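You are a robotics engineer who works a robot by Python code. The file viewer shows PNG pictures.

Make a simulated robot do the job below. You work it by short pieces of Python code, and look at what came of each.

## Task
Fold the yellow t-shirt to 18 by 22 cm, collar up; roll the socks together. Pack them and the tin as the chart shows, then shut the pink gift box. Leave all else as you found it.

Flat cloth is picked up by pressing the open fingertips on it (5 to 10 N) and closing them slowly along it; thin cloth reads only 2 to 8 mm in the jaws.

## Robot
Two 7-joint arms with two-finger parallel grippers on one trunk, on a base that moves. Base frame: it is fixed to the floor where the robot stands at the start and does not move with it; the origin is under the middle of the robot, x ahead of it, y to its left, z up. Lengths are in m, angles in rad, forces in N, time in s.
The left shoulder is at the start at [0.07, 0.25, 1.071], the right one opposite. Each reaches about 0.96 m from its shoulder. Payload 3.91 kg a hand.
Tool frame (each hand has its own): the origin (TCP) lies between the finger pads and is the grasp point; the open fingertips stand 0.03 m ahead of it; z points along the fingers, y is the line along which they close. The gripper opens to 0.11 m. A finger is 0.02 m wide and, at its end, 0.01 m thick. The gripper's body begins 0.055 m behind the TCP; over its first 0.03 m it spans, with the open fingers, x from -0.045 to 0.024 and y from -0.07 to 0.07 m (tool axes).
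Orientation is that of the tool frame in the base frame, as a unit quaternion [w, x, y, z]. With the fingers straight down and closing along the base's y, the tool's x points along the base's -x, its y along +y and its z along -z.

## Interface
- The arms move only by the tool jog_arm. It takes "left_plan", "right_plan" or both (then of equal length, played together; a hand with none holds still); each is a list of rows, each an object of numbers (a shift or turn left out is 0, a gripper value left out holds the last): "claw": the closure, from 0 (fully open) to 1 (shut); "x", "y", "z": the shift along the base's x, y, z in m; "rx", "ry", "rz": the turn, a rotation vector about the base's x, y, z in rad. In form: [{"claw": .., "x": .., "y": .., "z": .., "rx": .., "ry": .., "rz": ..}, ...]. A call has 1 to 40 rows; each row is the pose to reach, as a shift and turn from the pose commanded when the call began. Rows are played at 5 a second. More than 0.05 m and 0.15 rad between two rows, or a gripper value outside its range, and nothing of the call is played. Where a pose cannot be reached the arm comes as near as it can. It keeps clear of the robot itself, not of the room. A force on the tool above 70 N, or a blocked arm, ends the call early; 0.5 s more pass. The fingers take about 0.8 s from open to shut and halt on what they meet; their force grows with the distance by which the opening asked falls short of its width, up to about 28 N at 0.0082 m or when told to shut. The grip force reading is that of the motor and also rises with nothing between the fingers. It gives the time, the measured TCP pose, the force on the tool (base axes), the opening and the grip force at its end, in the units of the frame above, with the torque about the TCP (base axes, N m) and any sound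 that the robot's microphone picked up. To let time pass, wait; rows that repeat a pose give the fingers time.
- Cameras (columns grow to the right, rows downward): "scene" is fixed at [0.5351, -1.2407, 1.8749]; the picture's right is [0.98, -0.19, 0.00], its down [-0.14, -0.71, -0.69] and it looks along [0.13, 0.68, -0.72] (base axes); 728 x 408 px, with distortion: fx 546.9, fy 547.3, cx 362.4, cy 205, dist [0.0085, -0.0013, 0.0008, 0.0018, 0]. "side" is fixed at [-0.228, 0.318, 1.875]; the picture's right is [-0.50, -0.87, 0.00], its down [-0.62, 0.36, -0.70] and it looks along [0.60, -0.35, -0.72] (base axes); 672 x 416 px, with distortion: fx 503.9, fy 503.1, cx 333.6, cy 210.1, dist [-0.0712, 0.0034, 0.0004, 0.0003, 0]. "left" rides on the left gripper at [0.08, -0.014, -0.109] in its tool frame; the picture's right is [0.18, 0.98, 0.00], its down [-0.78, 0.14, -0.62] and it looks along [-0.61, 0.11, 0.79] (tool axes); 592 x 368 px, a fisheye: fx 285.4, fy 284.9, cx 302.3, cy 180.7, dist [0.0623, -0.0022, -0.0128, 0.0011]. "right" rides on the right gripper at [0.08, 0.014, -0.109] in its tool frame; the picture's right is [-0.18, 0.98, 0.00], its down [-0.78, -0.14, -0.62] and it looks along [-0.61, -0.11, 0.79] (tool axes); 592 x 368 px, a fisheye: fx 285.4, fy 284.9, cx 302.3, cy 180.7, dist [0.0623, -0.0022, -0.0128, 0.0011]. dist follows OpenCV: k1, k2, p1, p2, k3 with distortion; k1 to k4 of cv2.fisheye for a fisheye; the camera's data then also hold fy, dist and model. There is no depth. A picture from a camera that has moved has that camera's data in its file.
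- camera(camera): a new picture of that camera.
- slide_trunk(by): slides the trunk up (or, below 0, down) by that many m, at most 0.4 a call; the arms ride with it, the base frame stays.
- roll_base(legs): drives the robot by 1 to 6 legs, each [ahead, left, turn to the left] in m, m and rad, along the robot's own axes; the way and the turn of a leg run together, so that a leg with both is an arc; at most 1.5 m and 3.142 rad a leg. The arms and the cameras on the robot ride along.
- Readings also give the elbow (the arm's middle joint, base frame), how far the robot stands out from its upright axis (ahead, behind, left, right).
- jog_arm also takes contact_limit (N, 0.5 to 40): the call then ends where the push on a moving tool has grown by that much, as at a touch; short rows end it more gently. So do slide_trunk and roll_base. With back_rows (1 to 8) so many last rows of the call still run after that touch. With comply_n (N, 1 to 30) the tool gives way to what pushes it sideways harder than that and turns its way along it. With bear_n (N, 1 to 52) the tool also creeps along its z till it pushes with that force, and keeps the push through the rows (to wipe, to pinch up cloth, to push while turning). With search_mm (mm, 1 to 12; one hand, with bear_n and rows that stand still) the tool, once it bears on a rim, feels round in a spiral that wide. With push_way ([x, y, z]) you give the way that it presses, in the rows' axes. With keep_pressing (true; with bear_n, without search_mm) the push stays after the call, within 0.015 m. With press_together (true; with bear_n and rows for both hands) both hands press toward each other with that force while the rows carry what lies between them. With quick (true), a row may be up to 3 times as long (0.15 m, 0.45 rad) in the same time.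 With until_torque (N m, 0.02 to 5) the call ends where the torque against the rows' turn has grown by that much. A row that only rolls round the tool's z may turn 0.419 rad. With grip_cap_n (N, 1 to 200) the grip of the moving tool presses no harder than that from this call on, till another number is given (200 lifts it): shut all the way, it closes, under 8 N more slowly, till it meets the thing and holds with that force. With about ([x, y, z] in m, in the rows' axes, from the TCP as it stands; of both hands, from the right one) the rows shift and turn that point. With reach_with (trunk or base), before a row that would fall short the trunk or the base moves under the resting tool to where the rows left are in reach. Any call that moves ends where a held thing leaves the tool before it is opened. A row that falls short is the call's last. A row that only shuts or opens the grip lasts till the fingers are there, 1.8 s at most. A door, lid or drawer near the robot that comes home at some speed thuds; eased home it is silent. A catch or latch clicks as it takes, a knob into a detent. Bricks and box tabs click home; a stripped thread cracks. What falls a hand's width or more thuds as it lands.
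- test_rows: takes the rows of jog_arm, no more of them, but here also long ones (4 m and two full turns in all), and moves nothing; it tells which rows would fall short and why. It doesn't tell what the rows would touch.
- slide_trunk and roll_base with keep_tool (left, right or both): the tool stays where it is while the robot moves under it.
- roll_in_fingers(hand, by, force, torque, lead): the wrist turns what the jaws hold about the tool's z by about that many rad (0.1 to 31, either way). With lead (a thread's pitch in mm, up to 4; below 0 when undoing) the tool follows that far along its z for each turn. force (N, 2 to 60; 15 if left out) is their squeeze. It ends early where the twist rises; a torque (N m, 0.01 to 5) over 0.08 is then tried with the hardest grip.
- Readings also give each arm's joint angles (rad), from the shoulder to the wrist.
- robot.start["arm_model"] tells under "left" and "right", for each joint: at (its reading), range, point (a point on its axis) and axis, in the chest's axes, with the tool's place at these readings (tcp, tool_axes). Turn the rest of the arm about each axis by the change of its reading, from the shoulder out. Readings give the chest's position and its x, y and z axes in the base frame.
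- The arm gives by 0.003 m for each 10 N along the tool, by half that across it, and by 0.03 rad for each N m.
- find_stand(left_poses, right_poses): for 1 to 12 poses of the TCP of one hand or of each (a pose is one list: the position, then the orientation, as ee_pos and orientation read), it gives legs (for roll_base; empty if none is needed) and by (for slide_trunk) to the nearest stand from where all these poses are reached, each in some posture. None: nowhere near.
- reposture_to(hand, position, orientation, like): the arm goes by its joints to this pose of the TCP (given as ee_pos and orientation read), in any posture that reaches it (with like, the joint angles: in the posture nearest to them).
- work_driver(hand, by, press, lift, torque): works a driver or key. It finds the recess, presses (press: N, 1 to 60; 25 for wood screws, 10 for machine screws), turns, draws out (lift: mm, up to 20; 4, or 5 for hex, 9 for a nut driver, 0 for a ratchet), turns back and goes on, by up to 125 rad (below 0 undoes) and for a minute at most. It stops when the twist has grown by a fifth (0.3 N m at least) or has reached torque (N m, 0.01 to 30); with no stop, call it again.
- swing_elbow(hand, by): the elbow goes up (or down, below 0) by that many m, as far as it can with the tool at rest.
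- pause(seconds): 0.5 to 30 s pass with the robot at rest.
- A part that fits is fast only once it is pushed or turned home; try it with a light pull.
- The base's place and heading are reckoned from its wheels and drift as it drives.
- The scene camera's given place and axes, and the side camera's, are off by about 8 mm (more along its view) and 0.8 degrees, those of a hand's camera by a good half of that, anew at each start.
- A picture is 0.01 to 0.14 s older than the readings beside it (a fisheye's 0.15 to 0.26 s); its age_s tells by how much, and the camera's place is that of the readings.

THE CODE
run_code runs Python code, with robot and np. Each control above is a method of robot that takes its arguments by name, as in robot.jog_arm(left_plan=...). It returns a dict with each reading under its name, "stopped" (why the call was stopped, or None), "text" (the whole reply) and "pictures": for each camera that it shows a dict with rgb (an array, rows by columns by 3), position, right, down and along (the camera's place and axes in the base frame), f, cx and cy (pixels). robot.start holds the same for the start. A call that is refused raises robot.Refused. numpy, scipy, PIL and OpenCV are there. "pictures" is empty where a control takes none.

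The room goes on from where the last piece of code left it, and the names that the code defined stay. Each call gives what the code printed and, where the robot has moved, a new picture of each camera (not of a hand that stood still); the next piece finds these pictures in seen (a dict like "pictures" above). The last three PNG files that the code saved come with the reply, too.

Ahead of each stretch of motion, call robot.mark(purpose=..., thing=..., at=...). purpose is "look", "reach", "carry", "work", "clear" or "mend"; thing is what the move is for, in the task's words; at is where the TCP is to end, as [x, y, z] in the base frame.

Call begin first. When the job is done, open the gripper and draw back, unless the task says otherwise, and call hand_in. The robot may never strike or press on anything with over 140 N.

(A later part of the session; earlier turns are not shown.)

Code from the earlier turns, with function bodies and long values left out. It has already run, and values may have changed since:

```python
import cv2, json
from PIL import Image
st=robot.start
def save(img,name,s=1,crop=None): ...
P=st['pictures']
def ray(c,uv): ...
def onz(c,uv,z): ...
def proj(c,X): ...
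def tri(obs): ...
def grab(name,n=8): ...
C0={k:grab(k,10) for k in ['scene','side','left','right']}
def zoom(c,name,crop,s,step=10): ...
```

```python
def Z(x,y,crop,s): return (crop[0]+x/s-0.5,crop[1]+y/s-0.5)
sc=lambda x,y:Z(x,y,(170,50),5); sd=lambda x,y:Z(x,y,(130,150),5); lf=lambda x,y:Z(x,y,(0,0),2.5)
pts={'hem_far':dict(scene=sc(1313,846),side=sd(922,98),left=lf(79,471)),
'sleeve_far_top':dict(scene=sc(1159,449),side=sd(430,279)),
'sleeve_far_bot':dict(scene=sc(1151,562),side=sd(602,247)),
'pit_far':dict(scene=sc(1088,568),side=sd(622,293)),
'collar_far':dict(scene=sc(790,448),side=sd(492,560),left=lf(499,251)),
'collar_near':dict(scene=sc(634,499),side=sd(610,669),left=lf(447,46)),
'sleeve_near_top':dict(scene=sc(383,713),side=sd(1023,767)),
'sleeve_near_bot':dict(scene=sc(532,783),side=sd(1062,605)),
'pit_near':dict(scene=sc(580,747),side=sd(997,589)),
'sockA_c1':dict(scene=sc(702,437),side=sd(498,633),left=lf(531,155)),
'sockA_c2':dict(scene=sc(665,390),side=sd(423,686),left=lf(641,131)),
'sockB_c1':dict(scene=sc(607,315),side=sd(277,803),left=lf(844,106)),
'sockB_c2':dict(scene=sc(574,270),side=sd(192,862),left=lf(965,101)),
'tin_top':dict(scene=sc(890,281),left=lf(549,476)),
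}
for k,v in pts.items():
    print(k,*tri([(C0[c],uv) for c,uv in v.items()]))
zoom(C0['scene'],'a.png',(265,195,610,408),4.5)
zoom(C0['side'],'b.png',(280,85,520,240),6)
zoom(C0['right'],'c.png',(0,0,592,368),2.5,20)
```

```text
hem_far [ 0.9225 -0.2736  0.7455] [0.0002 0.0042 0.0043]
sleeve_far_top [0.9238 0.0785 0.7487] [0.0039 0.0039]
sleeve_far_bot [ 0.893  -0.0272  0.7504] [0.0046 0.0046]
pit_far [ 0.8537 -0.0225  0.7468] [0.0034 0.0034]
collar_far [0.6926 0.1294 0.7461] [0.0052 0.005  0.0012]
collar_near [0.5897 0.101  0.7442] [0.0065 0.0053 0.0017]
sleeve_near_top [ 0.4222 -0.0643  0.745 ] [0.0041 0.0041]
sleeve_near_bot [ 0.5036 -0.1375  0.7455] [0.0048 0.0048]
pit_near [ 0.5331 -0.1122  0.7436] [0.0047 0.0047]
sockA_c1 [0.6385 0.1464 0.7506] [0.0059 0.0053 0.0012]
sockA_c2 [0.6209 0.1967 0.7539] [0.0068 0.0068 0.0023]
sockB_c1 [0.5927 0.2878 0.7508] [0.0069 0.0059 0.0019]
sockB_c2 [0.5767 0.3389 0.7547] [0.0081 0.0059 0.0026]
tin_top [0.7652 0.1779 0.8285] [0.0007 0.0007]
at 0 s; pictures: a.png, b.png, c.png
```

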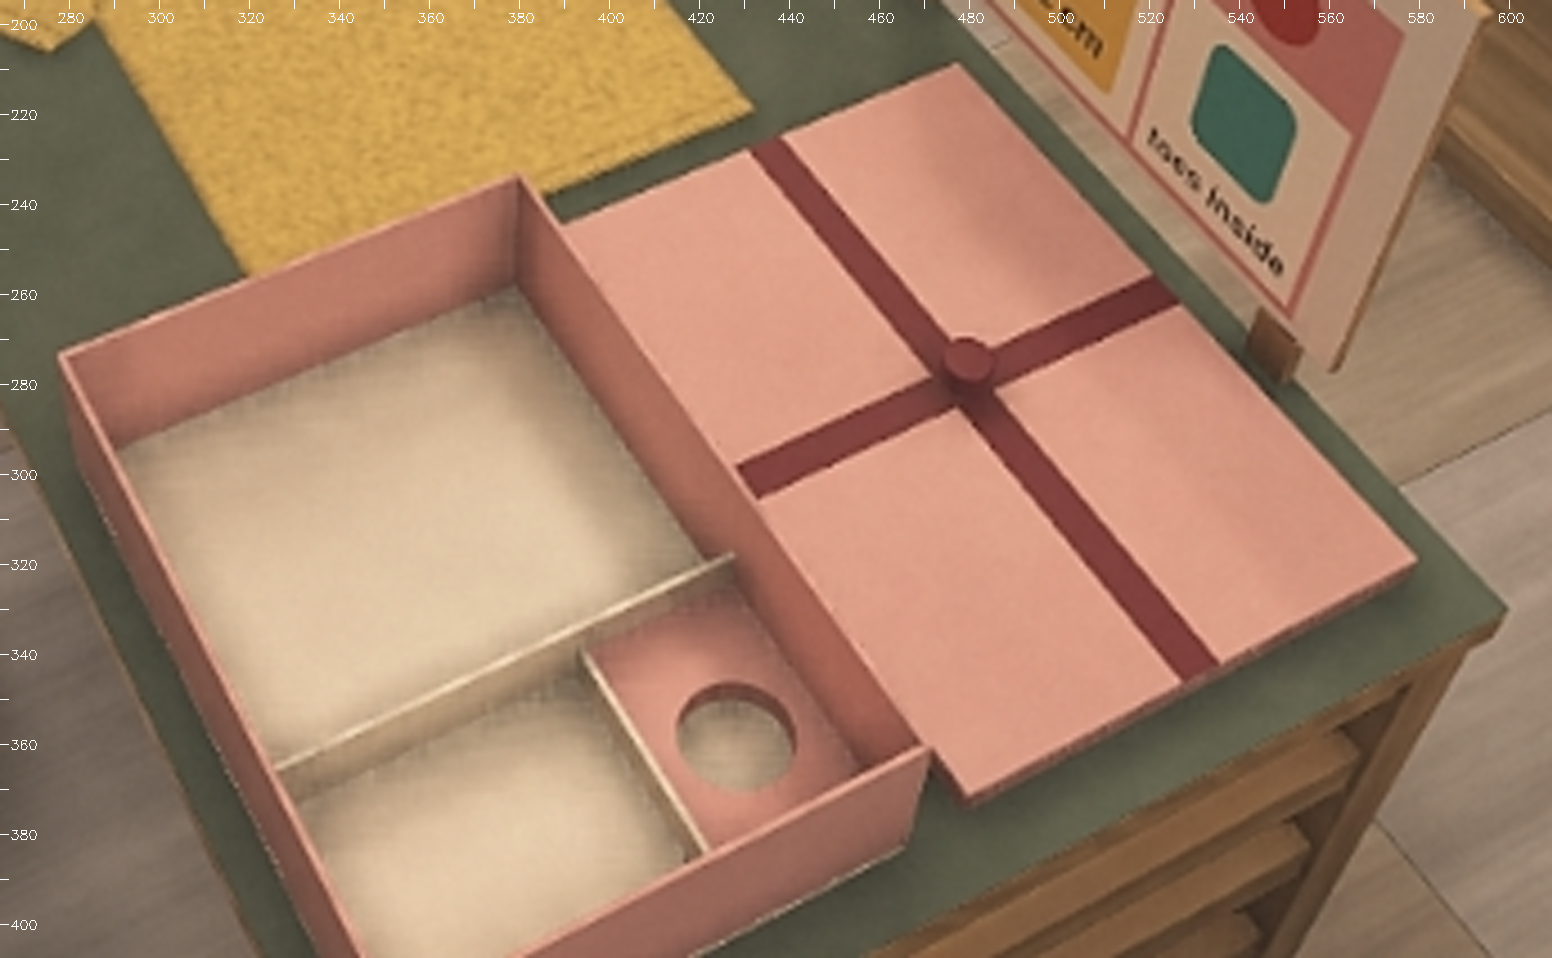

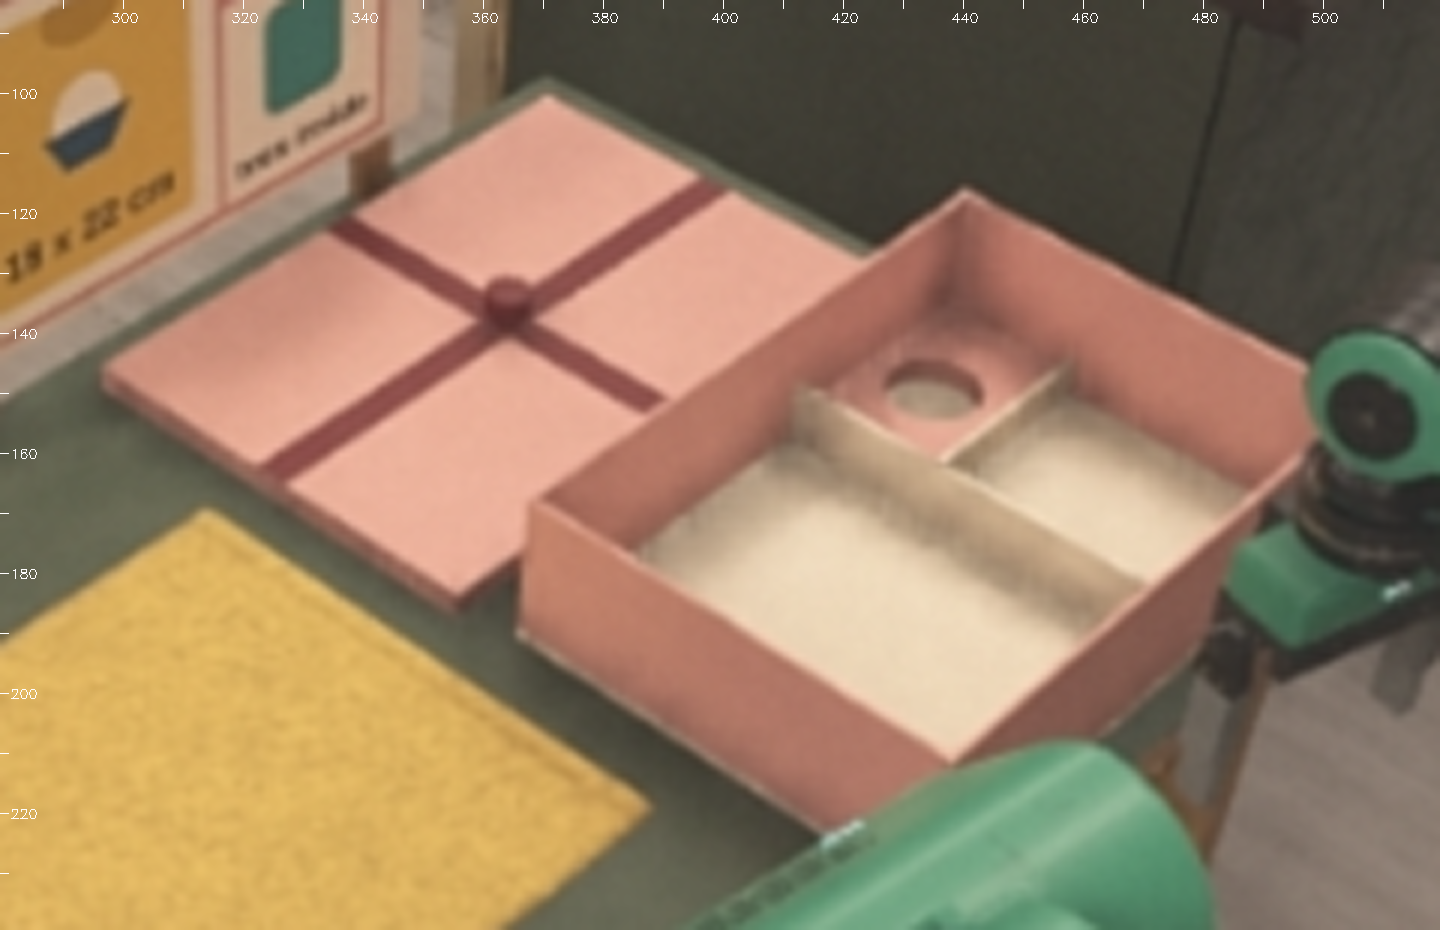

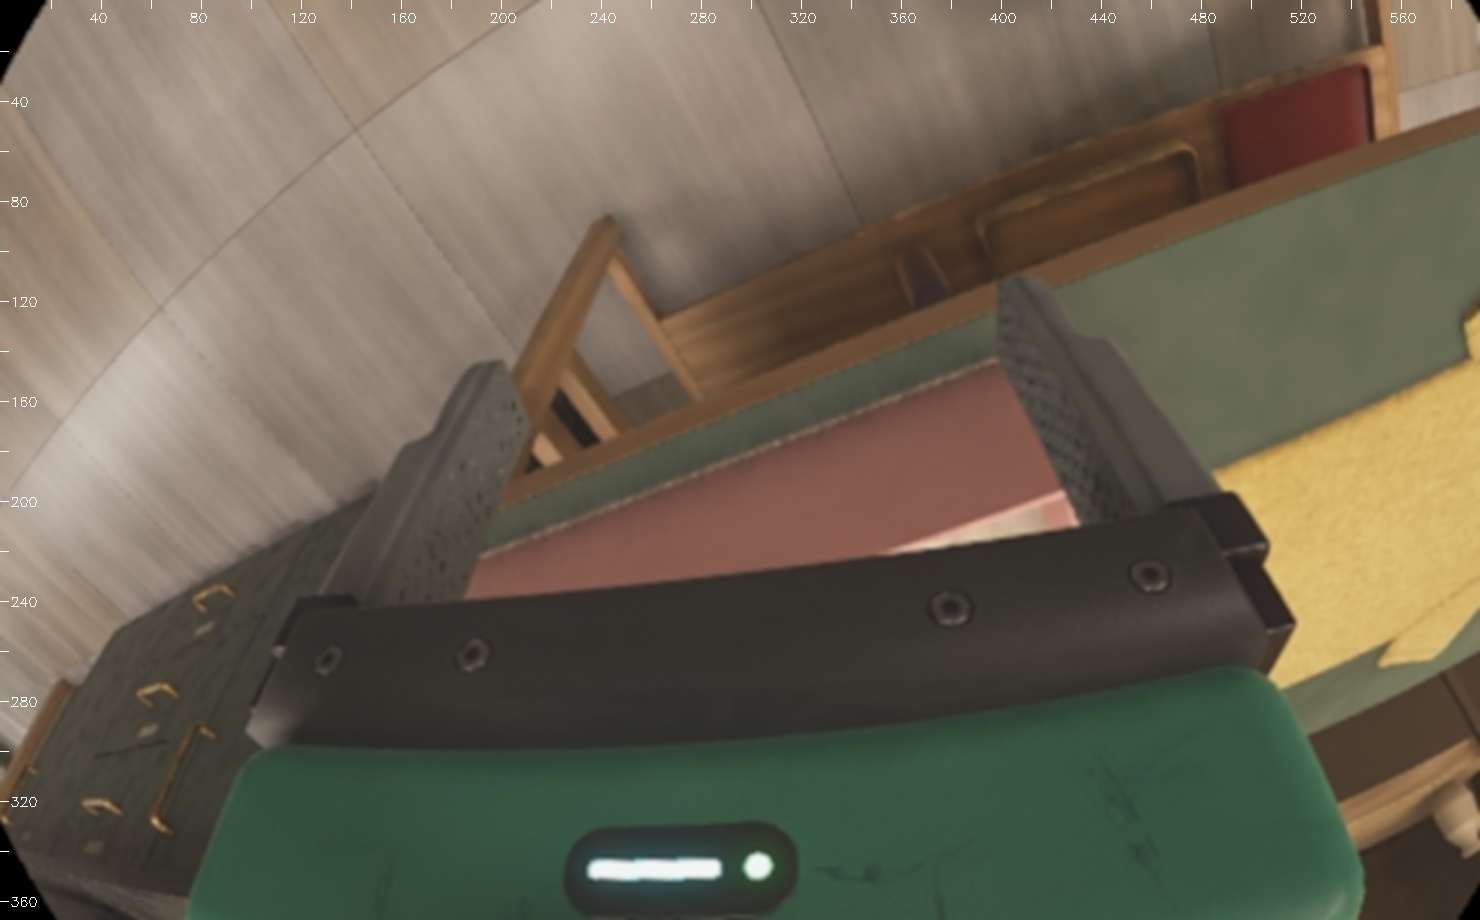

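```python
from scipy.optimize import least_squares
from scipy.spatial.transform import Rotation as Rot
sc2=lambda x,y:Z(x,y,(265,195),4.5); sd2=lambda x,y:Z(x,y,(280,85),6); rt=lambda x,y:Z(x,y,(0,0),2.5)
pts.update({
'box_FL':dict(scene=sc2(519,175),side=sd2(532,499)),
'box_FR':dict(scene=sc2(930,746),side=sd2(965,187)),
'box_NL':dict(scene=sc2(59,355),side=sd2(953,763),right=rt(1063,490)),
'lid_FL':dict(scene=sc2(958,62),side=sd2(102,367),left=lf(131,577)),
'lid_FR':dict(scene=sc2(1417,560),side=sd2(547,94)),
'knob':dict(scene=sc2(968,357),side=sd2(508,290)),
'hole':dict(scene=sc2(736,736),side=sd2(934,390)),
'tab_FR':dict(scene=sc2(1508,608),side=sd2(547,76)),
'div_far':dict(scene=sc2(735,555),side=sd2(806,386)),
})
pts['sleeve_far_top']['right']=rt(1436,659)
pts['sleeve_far_bot']['right']=rt(1378,665)
pts['sleeve_near_bot']['right']=rt(1463,320)
pts['pit_near']['right']=rt(1468,356)
del pts['sleeve_far_top']['right']
flat=['hem_far','sleeve_far_top','sleeve_far_bot','pit_far','collar_far','collar_near','sleeve_near_top','sleeve_near_bot','pit_near']
def adj(c,p):
    c=dict(c);R=Rot.from_rotvec(p[:3]).as_matrix()
    for k in['right','down','along']: c[k]=R@c[k]
    c['position']=c['position']+p[3:6];return c
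names=list(pts); cams=['scene','side','left','right']
X0=np.array([tri([(C0[c],uv) for c,uv in pts[k].items()])[0] for k in names])
# finger tips
LP=np.array(st['left_ee_pos']);RP=np.array(st['right_ee_pos'])
known=[('scene',LP+[0,-0.06,-0.03],sc(633,144)),('side',LP+[0,0.06,-0.03],sd(136,560)),('side',LP+[0,-0.06,-0.03],sd(382,466))]
for c,X,uv in known: print(c,proj(C0[c],X),uv)
def res(v):
    cs={c:adj(C0[c],v[6*i:6*i+6]) for i,c in enumerate(cams)}
    X=v[25:].reshape(-1,3);r=[]
    for i,c in enumerate(cams):
        s=1 if i<2 else .6
        r+=list(v[6*i:6*i+3]/(0.009*s))+list(v[6*i+3:6*i+6]/(0.006*s))
    for k,x in zip(names,X):
        for c,uv in pts[k].items(): r+=list((proj(cs[c],x)[0]-uv)/(0.5 if c in('scene','side') else 1.0))
        if k in flat: r.append((x[2]-v[24])/0.001)
    for c,x,uv in known: r+=list((proj(cs[c],x)[0]-uv)/1.5)
    return np.array(r)
s=least_squares(res,np.r_[np.zeros(24),0.746,X0.ravel()])
print(s.cost,s.x[:24].reshape(4,6),s.x[24])
CORR={c:s.x[6*i:6*i+6] for i,c in enumerate(cams)}
C={c:adj(C0[c],CORR[c]) for c in cams}
for k,x in zip(names,s.x[25:].reshape(-1,3)): print(k,x,[np.round(proj(C[c],x)[0]-uv,1) for c,uv in pts[k].items()])
ZT=s.x[24]
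def ortho(c,z,xr=(0.3,1.1),yr=(-0.8,0.55),res=0.001,grid=0.05):
    # picture: up = +x, left = +y
    xs=np.arange(xr[1],xr[0],-res);ys=np.arange(yr[1],yr[0],-res)
    XX,YY=np.meshgrid(xs,ys,indexing='ij')
    u=proj(c,np.stack([XX.ravel(),YY.ravel(),np.full(XX.size,z)],1)).reshape(*XX.shape,2).astype(np.float32)
    im=cv2.remap(c['rgb'],u[...,0],u[...,1],cv2.INTER_CUBIC)
    if grid:
        ov=im.copy()
        for x in np.arange(np.ceil(xr[0]/grid)*grid,xr[1],grid):
            r=int(round((xr[1]-x)/res));cv2.line(ov,(0,r),(im.shape[1],r),(255,255,255),1);cv2.putText(im,'%.2f'%x,(2,r-2),0,0.42,(255,255,255),1);cv2.putText(ov,'%.2f'%x,(2,r-2),0,0.42,(255,255,255),1)
        for y in np.arange(np.ceil(yr[0]/grid)*grid,yr[1],grid):
            q=int(round((yr[1]-y)/res));cv2.line(ov,(q,0),(q,im.shape[0]),(255,255,255),1);cv2.putText(im,'%.2f'%y,(q+2,12),0,0.42,(255,255,255),1);cv2.putText(ov,'%.2f'%y,(q+2,12),0,0.42,(255,255,255),1)
        im=(0.75*im+0.25*ov).astype(np.uint8)
    return im
Image.fromarray(ortho(C['scene'],ZT,(0.25,1.15),(-0.8,0.6),0.0008)).save('a.png')
Image.fromarray(ortho(C['side'],ZT,(0.25,1.15),(-0.8,0.6),0.0008)).save('b.png')
```

```text
scene [[299.4697  77.5205]] (296.1, 78.3)
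side [[155.587  262.6425]] (156.7, 261.5)
side [[203.3305 243.4752]] (205.9, 242.7)
20.998572156751813 [[ 0.0036  0.0034 -0.0083  0.0021 -0.0022 -0.0031]
 [-0.0033  0.0043  0.0049 -0.0001  0.0019  0.0032]
 [-0.0011 -0.0056  0.0063  0.0007  0.0026  0.0035]
 [ 0.0023 -0.0026 -0.0084  0.002   0.0014 -0.0009]] 0.7423415273016603
hem_far [ 0.9296 -0.2735  0.7427] [array([0., 0.]), array([ 0.2, -0.1]), array([ 1. , -0.5])]
sleeve_far_top [0.9317 0.0815 0.7421] [array([-0.1, -0.1]), array([ 0. , -0.2])]
sleeve_far_bot [ 0.9006 -0.0242  0.7427] [array([ 0.2, -0.1]), array([0.1, 0.5]), array([-0.5,  0.3])]
pit_far [ 0.8603 -0.0204  0.7419] [array([-0.2, -0.2]), array([ 0.1, -0.3])]
collar_far [0.6989 0.1313 0.7422] [array([ 0.1, -0.1]), array([-0. , -0.3]), array([ 0.1, -0.5])]
collar_near [0.5946 0.1025 0.7421] [array([ 0.2, -0.3]), array([ 0.1, -0.2]), array([ 0.2, -0.6])]
sleeve_near_top [ 0.4263 -0.0624  0.7427] [array([-0.1,  0.4]), array([-0.3, -0. ])]
sleeve_near_bot [ 0.5074 -0.1354  0.7429] [array([ 0.1, -0.1]), array([0. , 0.5]), array([-0.7,  0.4])]
pit_near [ 0.5371 -0.111   0.7418] [array([ 0. , -0.1]), array([0.3, 0. ]), array([0.7, 0.6])]
sockA_c1 [0.6442 0.1484 0.7467] [array([ 0.1, -0. ]), array([ 0.1, -0.1]), array([ 0.2, -0.1])]
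sockA_c2 [0.6263 0.1996 0.7496] [array([-0.1, -0.3]), array([-0.1,  0.7]), array([-1. ,  0.7])]
sockB_c1 [0.5981 0.2918 0.7456] [array([-0. ,  0.2]), array([ 0.3, -0.2]), array([0.9, 0.1])]
sockB_c2 [0.5819 0.3438 0.7497] [array([ 0.1, -0.1]), array([-0.2,  0. ]), array([-0.3, -0.3])]
tin_top [0.7752 0.1802 0.8265] [array([-0.1,  0.1]), array([0.1, 0.3])]
box_FL [ 0.7552 -0.3753  0.837 ] [array([ 0., -0.]), array([0., 0.])]
box_FR [ 0.8622 -0.7493  0.8391] [array([ 0.3, -0.3]), array([0.5, 0.4])]
box_NL [ 0.4935 -0.4482  0.8381] [array([0.1, 0.1]), array([ 0. , -0.4]), array([ 0.3, -0.6])]
lid_FL [ 1.0604 -0.2718  0.7534] [array([-0.2,  0.5]), array([-0.3,  0.2]), array([-0.7,  1.7])]
lid_FR [ 1.172  -0.6594  0.7546] [array([ 0.1, -0.1]), array([0.1, 0.1])]
knob [ 0.9787 -0.5046  0.7785] [array([-0.,  0.]), array([-0., -0.])]
hole [ 0.7952 -0.6869  0.7586] [array([ 0.1, -0.1]), array([0.1, 0.1])]
tab_FR [ 1.2141 -0.6867  0.7372] [array([-0.1,  0.1]), array([-0.1, -0.1])]
div_far [ 0.8164 -0.6027  0.7827] [array([-0.4,  0.4]), array([-0.6, -0.6])]
at 0 s; pictures: a.png, b.png
```

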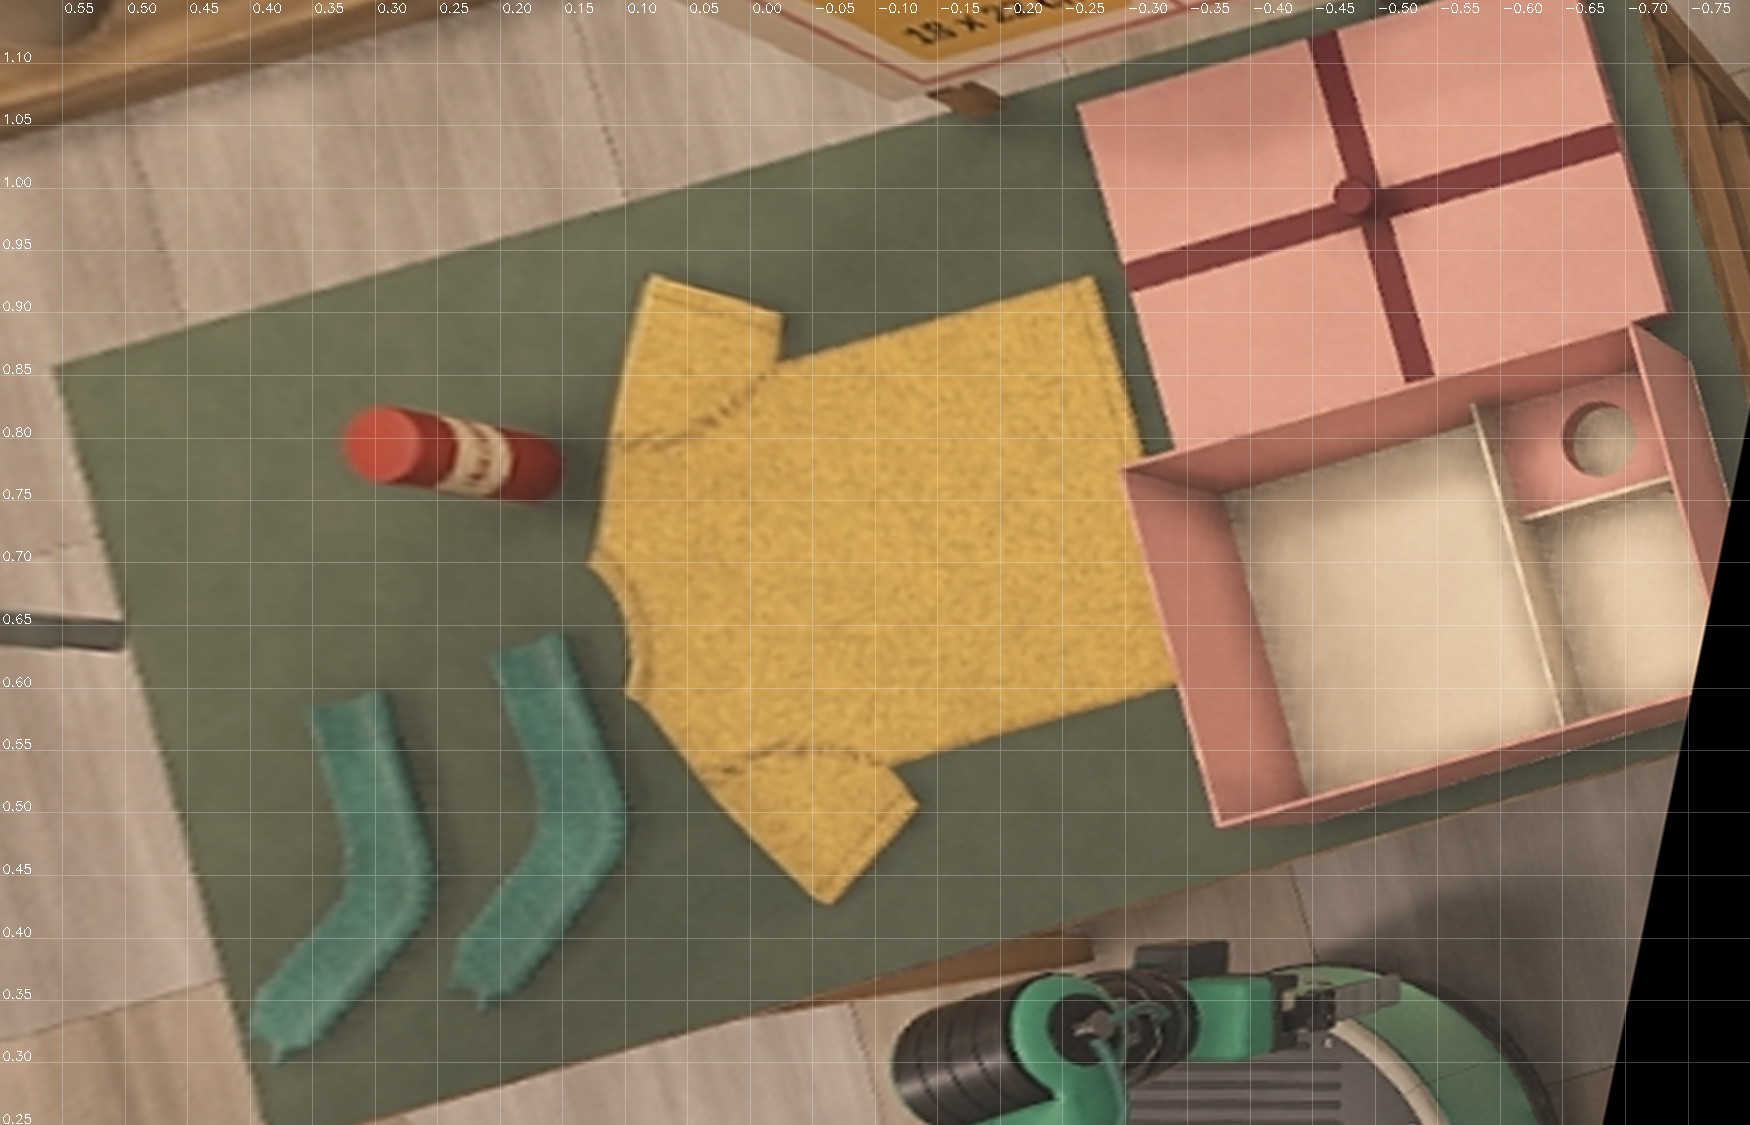

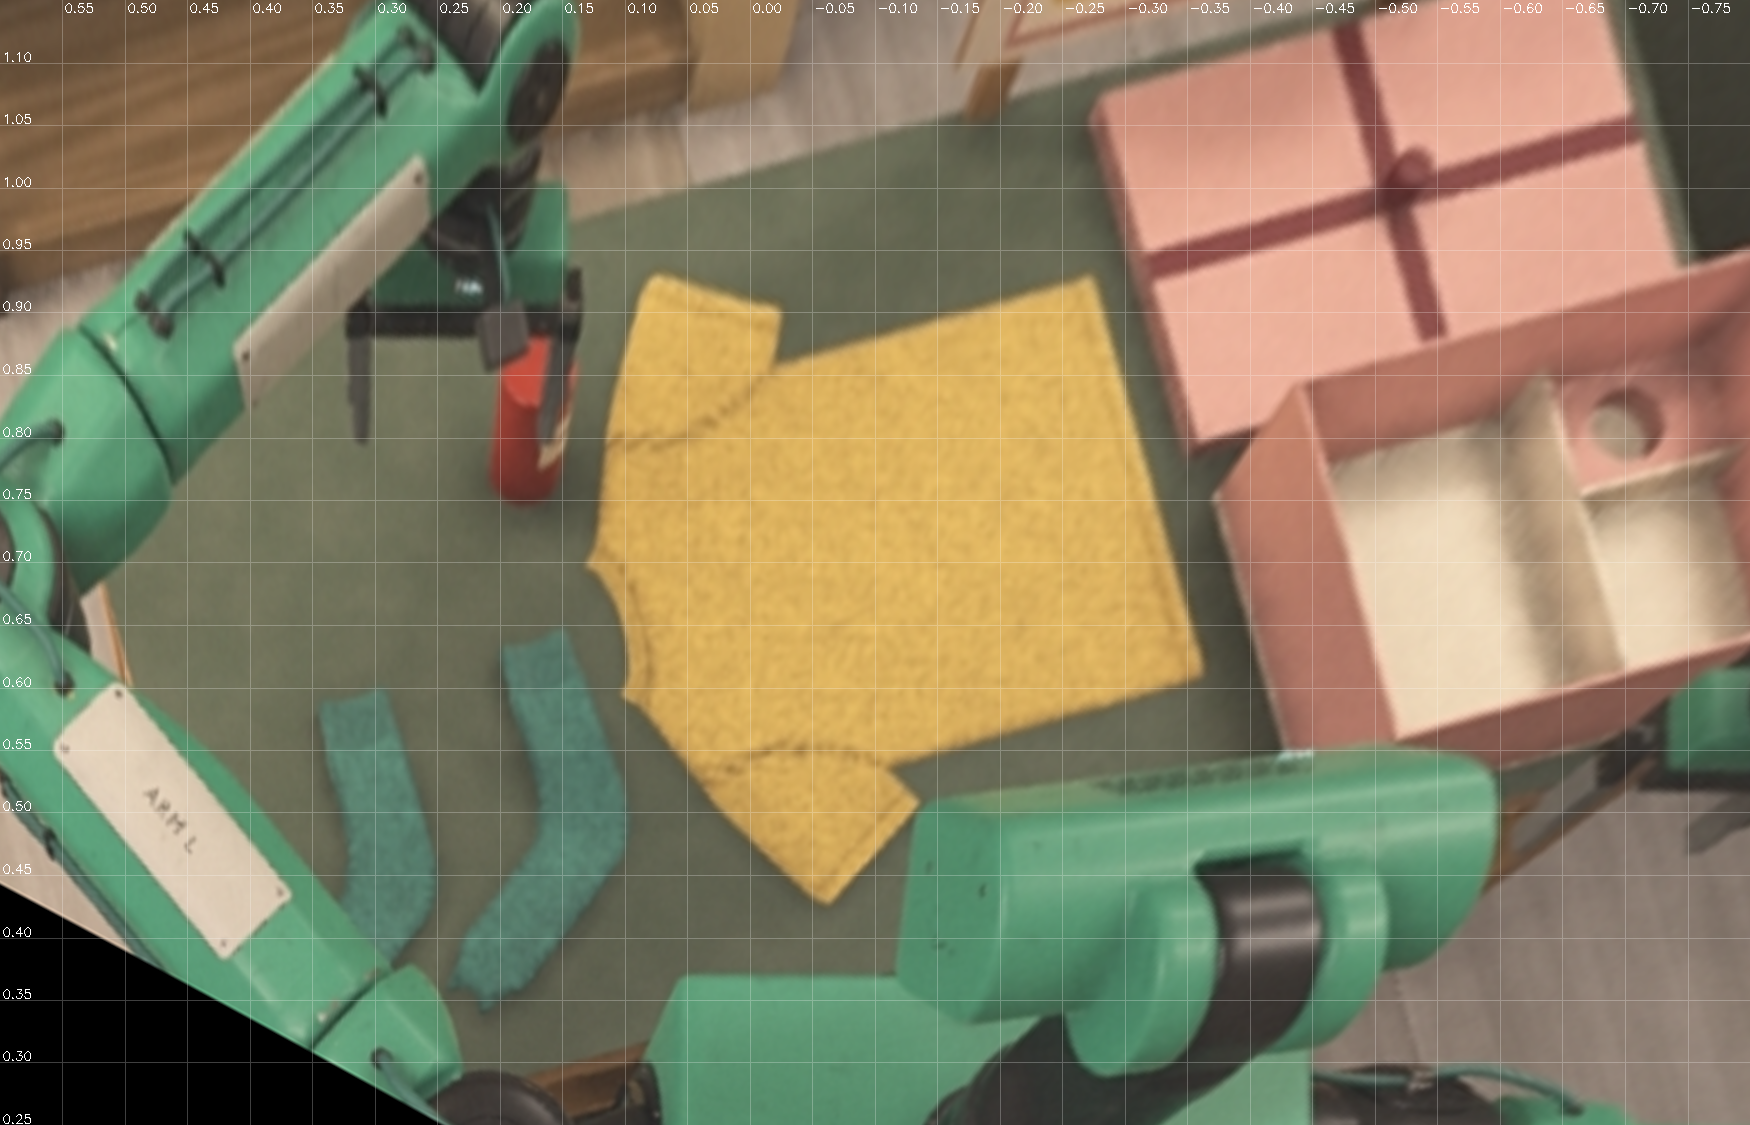

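```python
TH=np.radians(15.5)
U=np.array([np.cos(TH),np.sin(TH),0]);V=np.array([-np.sin(TH),np.cos(TH),0]);ZZ=np.array([0,0,1.])
RT=np.stack([U,V,ZZ],1)
def T2B(p): return np.array(p,float)@RT.T
def B2T(p): return np.array(p,float)@RT
PT={k:B2T(x) for k,x in zip(names,s.x[25:].reshape(-1,3))}
PT['hem_near']=B2T(onz(C['side'],sd(1294,346),ZT))
for k,v in PT.items(): print(k,v)
print('table NL',B2T(onz(C['scene'],sc(64,308),ZT-0.003)),'FL',B2T(onz(C['scene'],sc(908,68),ZT-0.003)),'near edge',B2T(onz(C['scene'],sc(440,1098),ZT-.003)),B2T(onz(C['scene'],sc2(255,950),ZT-.003)))
print('leg foot L',B2T(onz(C['scene'],sc(322,1004),0)),'leg foot R',B2T(onz(C['right'],rt(606,214),0)))
for z in (0.1,0.15,0.2,0.25,0.3): print('shelf',z,B2T(onz(C['right'],rt(667,318),z)),B2T(onz(C['right'],rt(1380,45),z)))
im=cv2.resize(C['scene']['rgb'],None,fx=3,fy=3,interpolation=cv2.INTER_CUBIC).copy()
for z,col in((0.02,(255,0,0)),(0.2,(0,0,255)),(0.28,(255,255,0))):
    a=np.linspace(0,6.28,80);q=proj(C['scene'],np.stack([.26*np.cos(a),.26*np.sin(a),a*0+z],1))
    cv2.polylines(im,[((q+.5)*3).astype(np.int32)],True,col,1)
Image.fromarray(im[:,:1100]).save('a.png')
```

```text
hem_far [ 0.8227 -0.512   0.7427]
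sleeve_far_top [ 0.9196 -0.1704  0.7421]
sleeve_far_bot [ 0.8614 -0.264   0.7427]
pit_far [ 0.8235 -0.2496  0.7419]
collar_far [ 0.7086 -0.0602  0.7422]
collar_near [ 0.6004 -0.0601  0.7421]
sleeve_near_top [ 0.3941 -0.1741  0.7427]
sleeve_near_bot [ 0.4527 -0.266   0.7429]
pit_near [ 0.4879 -0.2504  0.7418]
sockA_c1 [ 0.6604 -0.0291  0.7467]
sockA_c2 [0.6569 0.0249 0.7496]
sockB_c1 [0.6544 0.1214 0.7456]
sockB_c2 [0.6526 0.1758 0.7497]
tin_top [ 0.7952 -0.0335  0.8265]
box_FL [ 0.6275 -0.5635  0.837 ]
box_FR [ 0.6306 -0.9524  0.8391]
box_NL [ 0.3557 -0.5637  0.8381]
lid_FL [ 0.9492 -0.5453  0.7534]
lid_FR [ 0.9532 -0.9486  0.7546]
knob [ 0.8083 -0.7478  0.7785]
hole [ 0.5827 -0.8745  0.7586]
tab_FR [ 0.9864 -0.9862  0.7372]
div_far [ 0.6256 -0.7989  0.7827]
hem_near [ 0.4919 -0.5132  0.7423]
table NL [0.328  0.3104 0.7393] FL [0.9783 0.3149 0.7393] near edge [ 0.3306 -0.4524  0.7393] [ 0.3296 -0.8568  0.7393]
leg foot L [ 0.3675  0.2735 -0.    ] leg foot R [ 0.3675 -0.9495  0.    ]
shelf 0.1 [ 0.5246 -0.9201  0.1   ] [0.5251 0.2486 0.1   ]
shelf 0.15 [ 0.5047 -0.9026  0.15  ] [0.5052 0.2033 0.15  ]
shelf 0.2 [ 0.4849 -0.885   0.2   ] [0.4853 0.158  0.2   ]
shelf 0.25 [ 0.465  -0.8675  0.25  ] [0.4654 0.1128 0.25  ]
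shelf 0.3 [ 0.4451 -0.85    0.3   ] [0.4455 0.0675 0.3   ]
at 0 s; pictures: a.png
```

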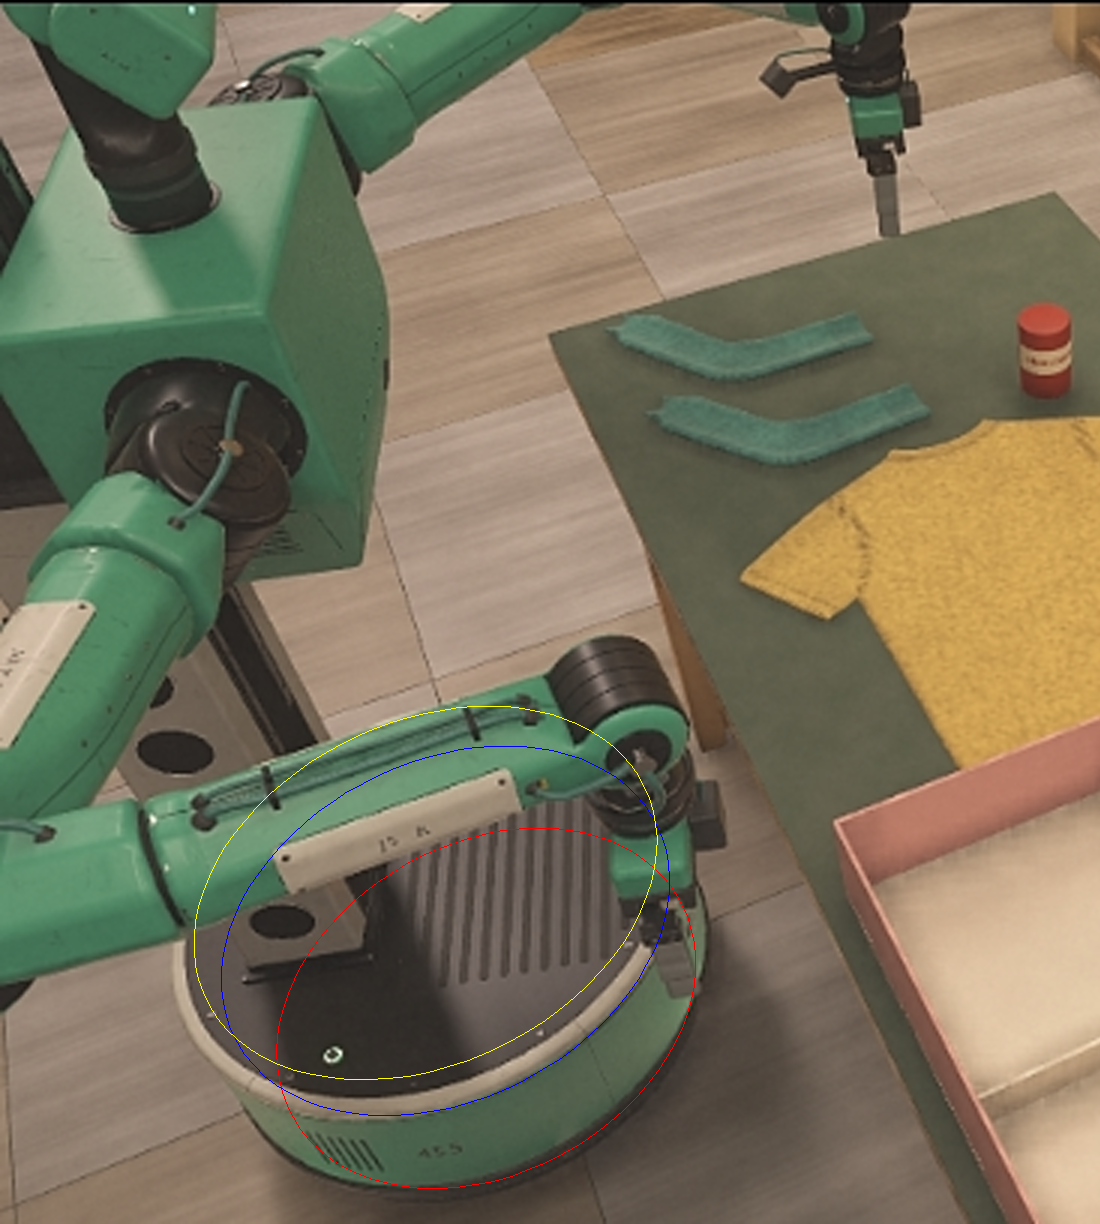

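```python
print('counter floor edge',B2T(onz(C['side'],(566,132),0)),B2T(onz(C['side'],(608,85),0)))
for z in (0.85,0.9,0.95,1.0): print(z,B2T(onz(C['side'],(498,87),z)),B2T(onz(C['side'],(366,29),z)))
print('rail',onz(C['side'],sd(72,455),1.03),onz(C['side'],sd(372,350),1.03))
R0=np.diag([-1.,1,-1])
def Rz(a): return Rot.from_rotvec([0,0,a]).as_matrix()
def Ry(a): return Rot.from_rotvec([0,a,0]).as_matrix()
def Rx(a): return Rot.from_rotvec([a,0,0]).as_matrix()
d2r=np.radians
def ori(yaw=0,tilt=0,lean=0):
    # table frame; tilt>0: fingers point away (+u); lean>0: fingers point to +v (before yaw)
    return Rz(d2r(yaw))@Rx(d2r(lean))@Ry(-d2r(tilt))@R0
def q2R(q): return Rot.from_quat([q[1],q[2],q[3],q[0]]).as_matrix()
def R2q(R):
    q=Rot.from_matrix(R).as_quat();return [float(q[3]),float(q[0]),float(q[1]),float(q[2])]
LAST=dict(st)
OFF={'left':np.zeros(3),'right':np.zeros(3)}  # told - true, table axes
DYAW=[0.0]
def upd(r):
    for k,v in r.items():
        if k not in('pictures',): LAST[k]=v
    return r
def cur(h):
    "fingertip centre and rotation in the table frame"
    R=Rz(-DYAW[0])@RT.T@q2R(LAST[h+'_orientation']);p=B2T(LAST[h+'_ee_pos'])-OFF[h]
    return p+0.03*R[:,2],R
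CLAW={'left':0.,'right':0.}
def w2c(w): return float(np.clip(1-w/0.11,0,1))
def rows_from(h,poses):
    p0,Rc=cur(h);t0=p0-0.03*Rc[:,2];out=[]
    M=RT@Rz(DYAW[0])
    for p,R,c in poses:
        d=M@(np.array(p)-0.03*R[:,2]-t0);rv=M@Rot.from_matrix(R@Rc.T).as_rotvec()
        row=dict(x=float(d[0]),y=float(d[1]),z=float(d[2]),rx=float(rv[0]),ry=float(rv[1]),rz=float(rv[2]))
        if c is not None: row['claw']=float(np.clip(c,0,1))
        out.append(row)
    return out
from scipy.interpolate import PchipInterpolator
from scipy.spatial.transform import Slerp
def plan(ways,step=0.035,rstep=0.12,ease=True,nmin=2):
    "ways: hand -> list of (tip, R, claw); the same count for both; smooth path through them"
    hs=list(ways);W={}
    for h in hs:
        p,R=cur(h);L=[(p,R,CLAW[h])]
        for w in ways[h]:
            L.append((np.array(w[0],float) if w[0] is not None else L[-1][0],w[1] if w[1] is not None else L[-1][1],w[2] if len(w)>2 and w[2] is not None else L[-1][2]))
        W[h]=L
    n=len(W[hs[0]]);t=[0]
    for i in range(1,n):
        t.append(t[-1]+max(0.3,*[max(np.linalg.norm(W[h][i][0]-W[h][i-1][0])/step,Rot.from_matrix(W[h][i][1]@W[h][i-1][1].T).magnitude()/rstep) for h in hs]))
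    t=np.array(t);N=max(nmin,int(np.ceil(t[-1]))+(1 if ease else 0))
    while True:
        wts=np.ones(N)
        if ease and N>=4: wts[0]=0.6;wts[-1]=0.4;wts[-2]=0.8
        ts=np.minimum(np.cumsum(wts)/wts.sum()*t[-1],t[-1]);out={};ok=True
        for h in hs:
            L=W[h];P=PchipInterpolator(t,np.array([l[0] for l in L]))(ts);Rs=Slerp(t,Rot.from_matrix([l[1] for l in L]))(ts).as_matrix();cs=np.interp(ts,t,[l[2] for l in L])
            out[h]=list(zip(P,Rs,cs))
            tc=np.vstack([L[0][0]-.03*L[0][1][:,2],P-.03*Rs[:,:,2]]);RR=Rot.from_matrix(np.concatenate([L[0][1][None],Rs]))
            if np.linalg.norm(np.diff(tc,axis=0),axis=1).max()>0.048 or (RR[1:]*RR[:-1].inv()).magnitude().max()>0.145: ok=False
        if ok: return out
        N+=1
def status(r=None):
    if r is not None and r.get('stopped'): print('STOPPED',r['stopped'])
    for h in('left','right'):
        p,R=cur(h);print(h,'tip',p,'z',np.round(R[:,2],2),'y',np.round(R[:,1],2),'w',LAST[h+'_width'],'F',LAST[h+'_contact_force'],'g',LAST[h+'_gripper_force'],'q',np.round(LAST[h+'_joint angles'],2))
def play(P,**kw):
    hs=list(P);n=len(P[hs[0]]);r=None
    for a in range(0,n,40):
        args={}
        for h in hs:
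            seg=P[h][a:a+40]
            same=all(c is None or abs(c-CLAW[h])<1e-9 for _,_,c in seg)
            args[h+'_plan']=rows_from(h,[(p,R,None if same else c) for p,R,c in seg])
        r=upd(robot.jog_arm(**args,**kw))
        for h in hs:
            c=P[h][a:a+40][-1][2]
            if c is not None: CLAW[h]=c
        if r['stopped']: print('STOPPED',r['stopped']);break
    return r
def test(P):
    args={}
    for h in P:
        L=P[h]
        if len(L)>40: L=[L[i] for i in np.round(np.linspace(0,len(L)-1,40)).astype(int)]
        args[h+'_plan']=rows_from(h,L)
    r=robot.test_rows(**args);print(r['text']);return r
def mark(purpose,thing,tip,R=None):
    z=np.array([0,0,-1.]) if R is None else R[:,2]
    robot.mark(purpose=purpose,thing=thing,at=[float(x) for x in T2B(np.array(tip)-0.03*z)])
AM=st['arm_model']
def fk(h,q):
    m=AM[h];R=np.eye(3);t=np.zeros(3);pts_=[]
    for a,p,q0,qq in zip(m['axis'],m['point'],m['at'],q):
        a=np.array(a)/np.linalg.norm(a);p=np.array(p);pts_.append(R@p+t);Ri=Rot.from_rotvec(a*(qq-q0)).as_matrix()
        t=t+R@(p-Ri@p);R=R@Ri
    return R@np.array(m['tcp'])+t,R@np.array(m['tool_axes']).T,pts_
print(fk('left',np.zeros(7)),fk('right',np.zeros(7)))
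status()
```

```text
counter floor edge [ 0.5924 -2.4527  0.    ] [ 0.634  -3.2078 -0.    ]
0.85 [ 0.5822 -1.2527  0.85  ] [ 1.2542 -1.2474  0.85  ]
0.9 [ 0.5474 -1.1738  0.9   ] [ 1.1867 -1.1688  0.9   ]
0.95 [ 0.5125 -1.095   0.95  ] [ 1.1191 -1.0902  0.95  ]
1.0 [ 0.4777 -1.0161  1.    ] [ 1.0516 -1.0116  1.    ]
rail [0.6119 0.3221 1.03  ] [0.6067 0.1822 1.03  ]
(array([ 0.0695,  0.25  , -0.9597]), array([[-1.    ,  0.0001,  0.003 ],
       [ 0.0001,  1.    , -0.0008],
       [-0.003 , -0.0008, -1.    ]]), [array([0.0668, 0.1753, 0.0004]), array([0.0668, 0.2509, 0.0003]), array([ 0.0671,  0.2507, -0.1197]), array([ 0.0879,  0.2505, -0.3996]), array([ 0.0682,  0.2504, -0.5181]), array([ 0.0689,  0.2503, -0.7697]), array([ 0.0691,  0.2502, -0.8247])]) (array([ 0.0697, -0.25  , -0.9593]), array([[-1.    ,  0.0003,  0.0031],
       [ 0.0003,  1.    , -0.0008],
       [-0.0031, -0.0008, -1.    ]]), [array([ 0.0668, -0.1735,  0.0007]), array([ 0.0668, -0.2491,  0.0007]), array([ 0.0672, -0.2492, -0.1193]), array([ 0.088 , -0.2495, -0.3992]), array([ 0.0683, -0.2495, -0.5176]), array([ 0.0691, -0.2498, -0.7693]), array([ 0.0693, -0.2498, -0.8243])])
left tip [0.6668 0.078  0.9409] z [ 0.  0. -1.] y [0.27 0.96 0.  ] w 0.11 F [0.0, 0.0, 0.0] g 0.1 q [ 1.73  0.79 -1.56  1.64  1.69 -1.69  0.85]
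right tip [ 0.2255 -0.6301  0.892 ] z [-0.  0. -1.] y [0.27 0.96 0.  ] w 0.11 F [0.0, 0.0, 0.0] g 0.1 q [ 0.8   1.79 -0.79  2.05  1.72 -1.51  0.32]
at 0 s; pictures: none, as the robot has not moved
```

```python
print(tri([(C['scene'],(102.5,32.5)),(C['side'],sd(878,945))]))
for x in (0.15,0.18,0.2):
    print(x,proj(C['scene'],[[x,-0.15,0.87],[x,-0.15,1.07],[x,0.15,1.07],[x,0.15,0.87]]).round().tolist())
def pose7(tip,R): return [float(x) for x in T2B(np.array(tip)-.03*R[:,2])]+R2q(RT@R)
Ls=[pose7([0.43,-0.2,ZT],ori()),pose7([0.89,-0.2,ZT],ori(0,10)),pose7([0.71,-0.2,ZT+.02],ori(0,-15))]
Rs=[pose7([0.5,-0.485,ZT],ori()),pose7([0.81,-0.485,ZT],ori()),pose7([0.64,-0.485,ZT+.02],ori(0,-25))]
print(robot.find_stand(left_poses=Ls,right_poses=Rs)['text'])
```

```text
(array([0.1422, 0.1534, 1.17  ]), array([0.0021, 0.0021]))
0.15 [[132.0, 197.0], [106.0, 136.0], [119.0, 67.0], [141.0, 126.0]]
0.18 [[144.0, 195.0], [119.0, 134.0], [130.0, 65.0], [151.0, 124.0]]
0.2 [[152.0, 194.0], [128.0, 133.0], [138.0, 64.0], [158.0, 124.0]]
legs: [[0.225, -0.075, 0.0]]
by: 0.1
at 0 s; pictures: scene, side
```

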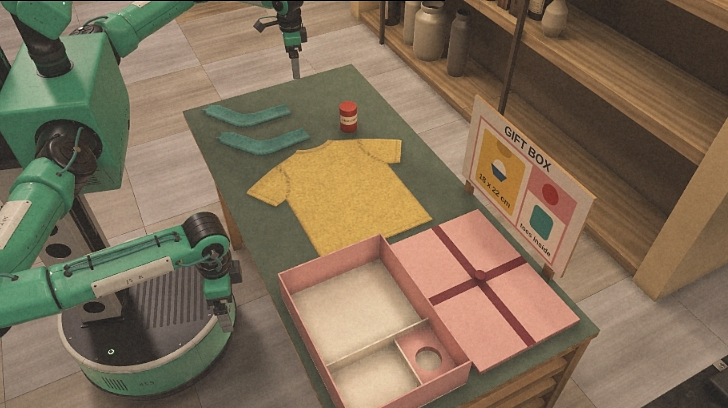

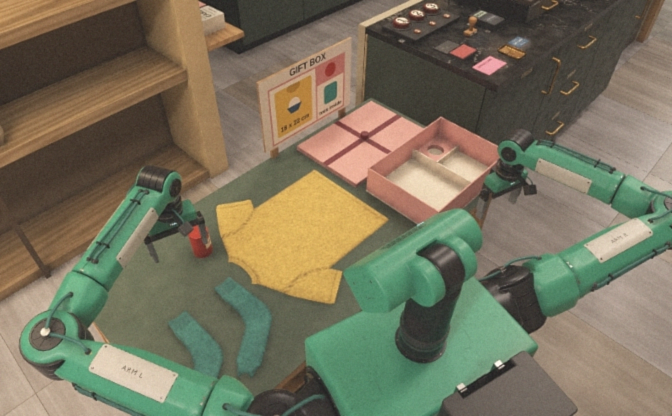

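```python
def ik(h,tip,R,base,q0,w=0.02):
    # base: (u,v,heading in table frame,chest z)
    Rb=Rz(base[2]);p=Rb.T@(np.array(tip)-.03*R[:,2]-np.array([base[0],base[1],base[3]]))-np.array([0.003,0,0]);Rr=Rb.T@R
    lo,hi=np.array(AM[h]['range']).T;q0=np.clip(q0,lo+.031,hi-.031)
    def f(q):
        a,b,_=fk(h,q);return np.r_[(a-p)*10,Rot.from_matrix(b@Rr.T).as_rotvec()*2,w*(q-q0)]
    s_=least_squares(f,q0,bounds=(lo+.03,hi-.03),max_nfev=60)
    e=s_.fun;el=Rb@fk(h,s_.x)[2][3]+np.array([base[0],base[1],base[3]])
    return s_.x,np.linalg.norm(e[:3])/10,np.linalg.norm(e[3:6])/2,el
for base in [(0.10,-0.33,0,1.07),(0.10,-0.33,0,1.17),(0.12,-0.33,0,1.12)]:
    print(base)
    for h,L in(('left',[([0.43,-0.2,ZT],ori()),([0.57,-0.2,ZT+.13],ori(0,-10)),([0.71,-0.2,ZT+.02],ori(0,-25)),([0.89,-0.2,ZT],ori(0,0)),([0.89,-0.2,ZT],ori(0,10)),([0.6,-0.2,ZT+.02],ori(0,45))]),('right',[([0.5,-0.485,ZT],ori()),([0.64,-0.485,ZT+.02],ori(0,-35)),([0.81,-0.485,ZT],ori(0,0)),([0.68,-0.485,ZT+.02],ori(0,45))])):
        q=np.array(LAST[h+'_joint angles'])
        for tip,R in L:
            q,e1,e2,el=ik(h,tip,R,base,q);print(' ',h,np.round(tip,2),np.round(q,2),round(e1,4),round(e2,3),np.round(el,2))
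```

```text
(0.1, -0.33, 0, 1.07)
  left [ 0.43 -0.2   0.74] [ 1.3   0.71 -1.7   2.43  1.21 -1.53  1.74] 0.0 0.0 [0.47 0.17 0.98]
  left [ 0.57 -0.2   0.87] [ 1.49  0.66 -1.43  1.98  1.72 -1.72  1.34] 0.0 0.0 [0.49 0.15 1.05]
  left [ 0.71 -0.2   0.76] [ 1.36  0.4  -1.51  1.22  1.72 -1.79  0.85] 0.0 0.0 [0.54 0.06 0.99]
  left [ 0.89 -0.2   0.74] [ 1.42  0.17 -1.58  0.69  1.5  -1.44  0.53] 0.0 0.0 [ 0.56 -0.03  1.01]
  left [ 0.89 -0.2   0.74] [ 1.42  0.29 -1.6   0.96  1.38 -1.3   0.7 ] 0.0 0.0 [0.55 0.02 1.01]
  left [ 0.6  -0.2   0.76] [ 1.1   0.72 -1.62  2.35  0.29 -1.61  1.62] 0.0 0.0 [0.45 0.17 0.93]
  right [ 0.5  -0.48  0.74] [ 0.86  0.74 -1.14  2.28  1.13 -1.83  1.37] 0.0 0.0 [ 0.41 -0.83  0.88]
  right [ 0.64 -0.48  0.76] [ 1.19  0.49 -1.3   1.39  1.72 -1.98  0.96] 0.0 0.0 [ 0.5  -0.75  0.94]
  right [ 0.81 -0.48  0.74] [ 1.29  0.42 -1.37  1.21  1.3  -1.56  0.76] 0.0 0.0 [ 0.53 -0.73  0.97]
  right [ 0.68 -0.48  0.76] [ 0.99  0.76 -1.38  2.16  0.34 -1.45  1.38] 0.0 0.0 [ 0.42 -0.84  0.91]
(0.1, -0.33, 0, 1.17)
  left [ 0.43 -0.2   0.74] [ 1.09  0.71 -1.78  2.29  0.95 -1.45  1.67] 0.0 0.0 [0.45 0.17 1.02]
  left [ 0.57 -0.2   0.87] [ 1.32  0.66 -1.49  1.96  1.53 -1.63  1.3 ] 0.0 0.0 [0.48 0.15 1.09]
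  left [ 0.71 -0.2   0.76] [ 1.22  0.35 -1.51  1.1   1.6  -1.69  0.76] 0.0 0.0 [0.53 0.04 1.04]
  left [ 0.89 -0.2   0.74] [ 1.29  0.06 -1.56  0.45  1.45 -1.31  0.41] 0.0001 0.0 [ 0.55 -0.08  1.06]
  left [ 0.89 -0.2   0.74] [ 1.28  0.22 -1.6   0.81  1.32 -1.17  0.65] 0.0 0.0 [ 0.55 -0.01  1.06]
  left [ 0.6  -0.2   0.76] [ 0.86  0.71 -1.61  2.18  0.05 -1.47  1.6 ] 0.0 0.0 [0.41 0.17 0.96]
  right [ 0.5  -0.48  0.74] [ 0.67  0.72 -1.18  2.15  0.89 -1.69  1.25] 0.0 0.0 [ 0.37 -0.83  0.93]
  right [ 0.64 -0.48  0.76] [ 0.96  0.41 -1.15  1.26  1.44 -1.98  0.83] 0.0 0.0 [ 0.48 -0.72  0.97]
  right [ 0.81 -0.48  0.74] [ 1.08  0.35 -1.21  1.09  1.09 -1.5   0.67] 0.0 0.0 [ 0.51 -0.7   1.  ]
  right [ 0.68 -0.48  0.76] [ 0.66  0.7  -1.22  2.02  0.11 -1.32  1.28] 0.0 0.0 [ 0.37 -0.82  0.92]
(0.12, -0.33, 0, 1.12)
  left [ 0.43 -0.2   0.74] [ 1.16  0.71 -1.75  2.42  1.03 -1.52  1.75] 0.0 0.0 [0.48 0.17 0.99]
  left [ 0.57 -0.2   0.87] [ 1.38  0.68 -1.44  2.04  1.62 -1.69  1.37] 0.0 0.0 [0.51 0.16 1.06]
  left [ 0.71 -0.2   0.76] [ 1.27  0.42 -1.49  1.27  1.65 -1.74  0.86] 0.0 0.0 [0.54 0.06 1.01]
  left [ 0.89 -0.2   0.74] [ 1.34  0.21 -1.55  0.78  1.43 -1.39  0.58] 0.0 0.0 [ 0.57 -0.02  1.03]
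  left [ 0.89 -0.2   0.74] [ 1.33  0.31 -1.58  1.02  1.3  -1.26  0.75] 0.0 0.0 [0.56 0.02 1.03]
  left [ 0.6  -0.2   0.76] [ 0.96  0.72 -1.64  2.31  0.13 -1.59  1.62] 0.0 0.0 [0.44 0.17 0.94]
  right [ 0.5  -0.48  0.74] [ 0.73  0.74 -1.16  2.27  0.98 -1.78  1.34] 0.0 0.0 [ 0.4  -0.84  0.9 ]
  right [ 0.64 -0.48  0.76] [ 1.04  0.49 -1.21  1.42  1.59 -1.98  0.95] 0.0 0.0 [ 0.5  -0.75  0.95]
  right [ 0.81 -0.48  0.74] [ 1.15  0.43 -1.28  1.26  1.18 -1.55  0.77] 0.0 0.0 [ 0.53 -0.73  0.98]
  right [ 0.68 -0.48  0.76] [ 0.8   0.75 -1.32  2.15  0.19 -1.42  1.35] 0.0 0.0 [ 0.41 -0.84  0.91]
at 0 s; pictures: none, as the robot has not moved
```

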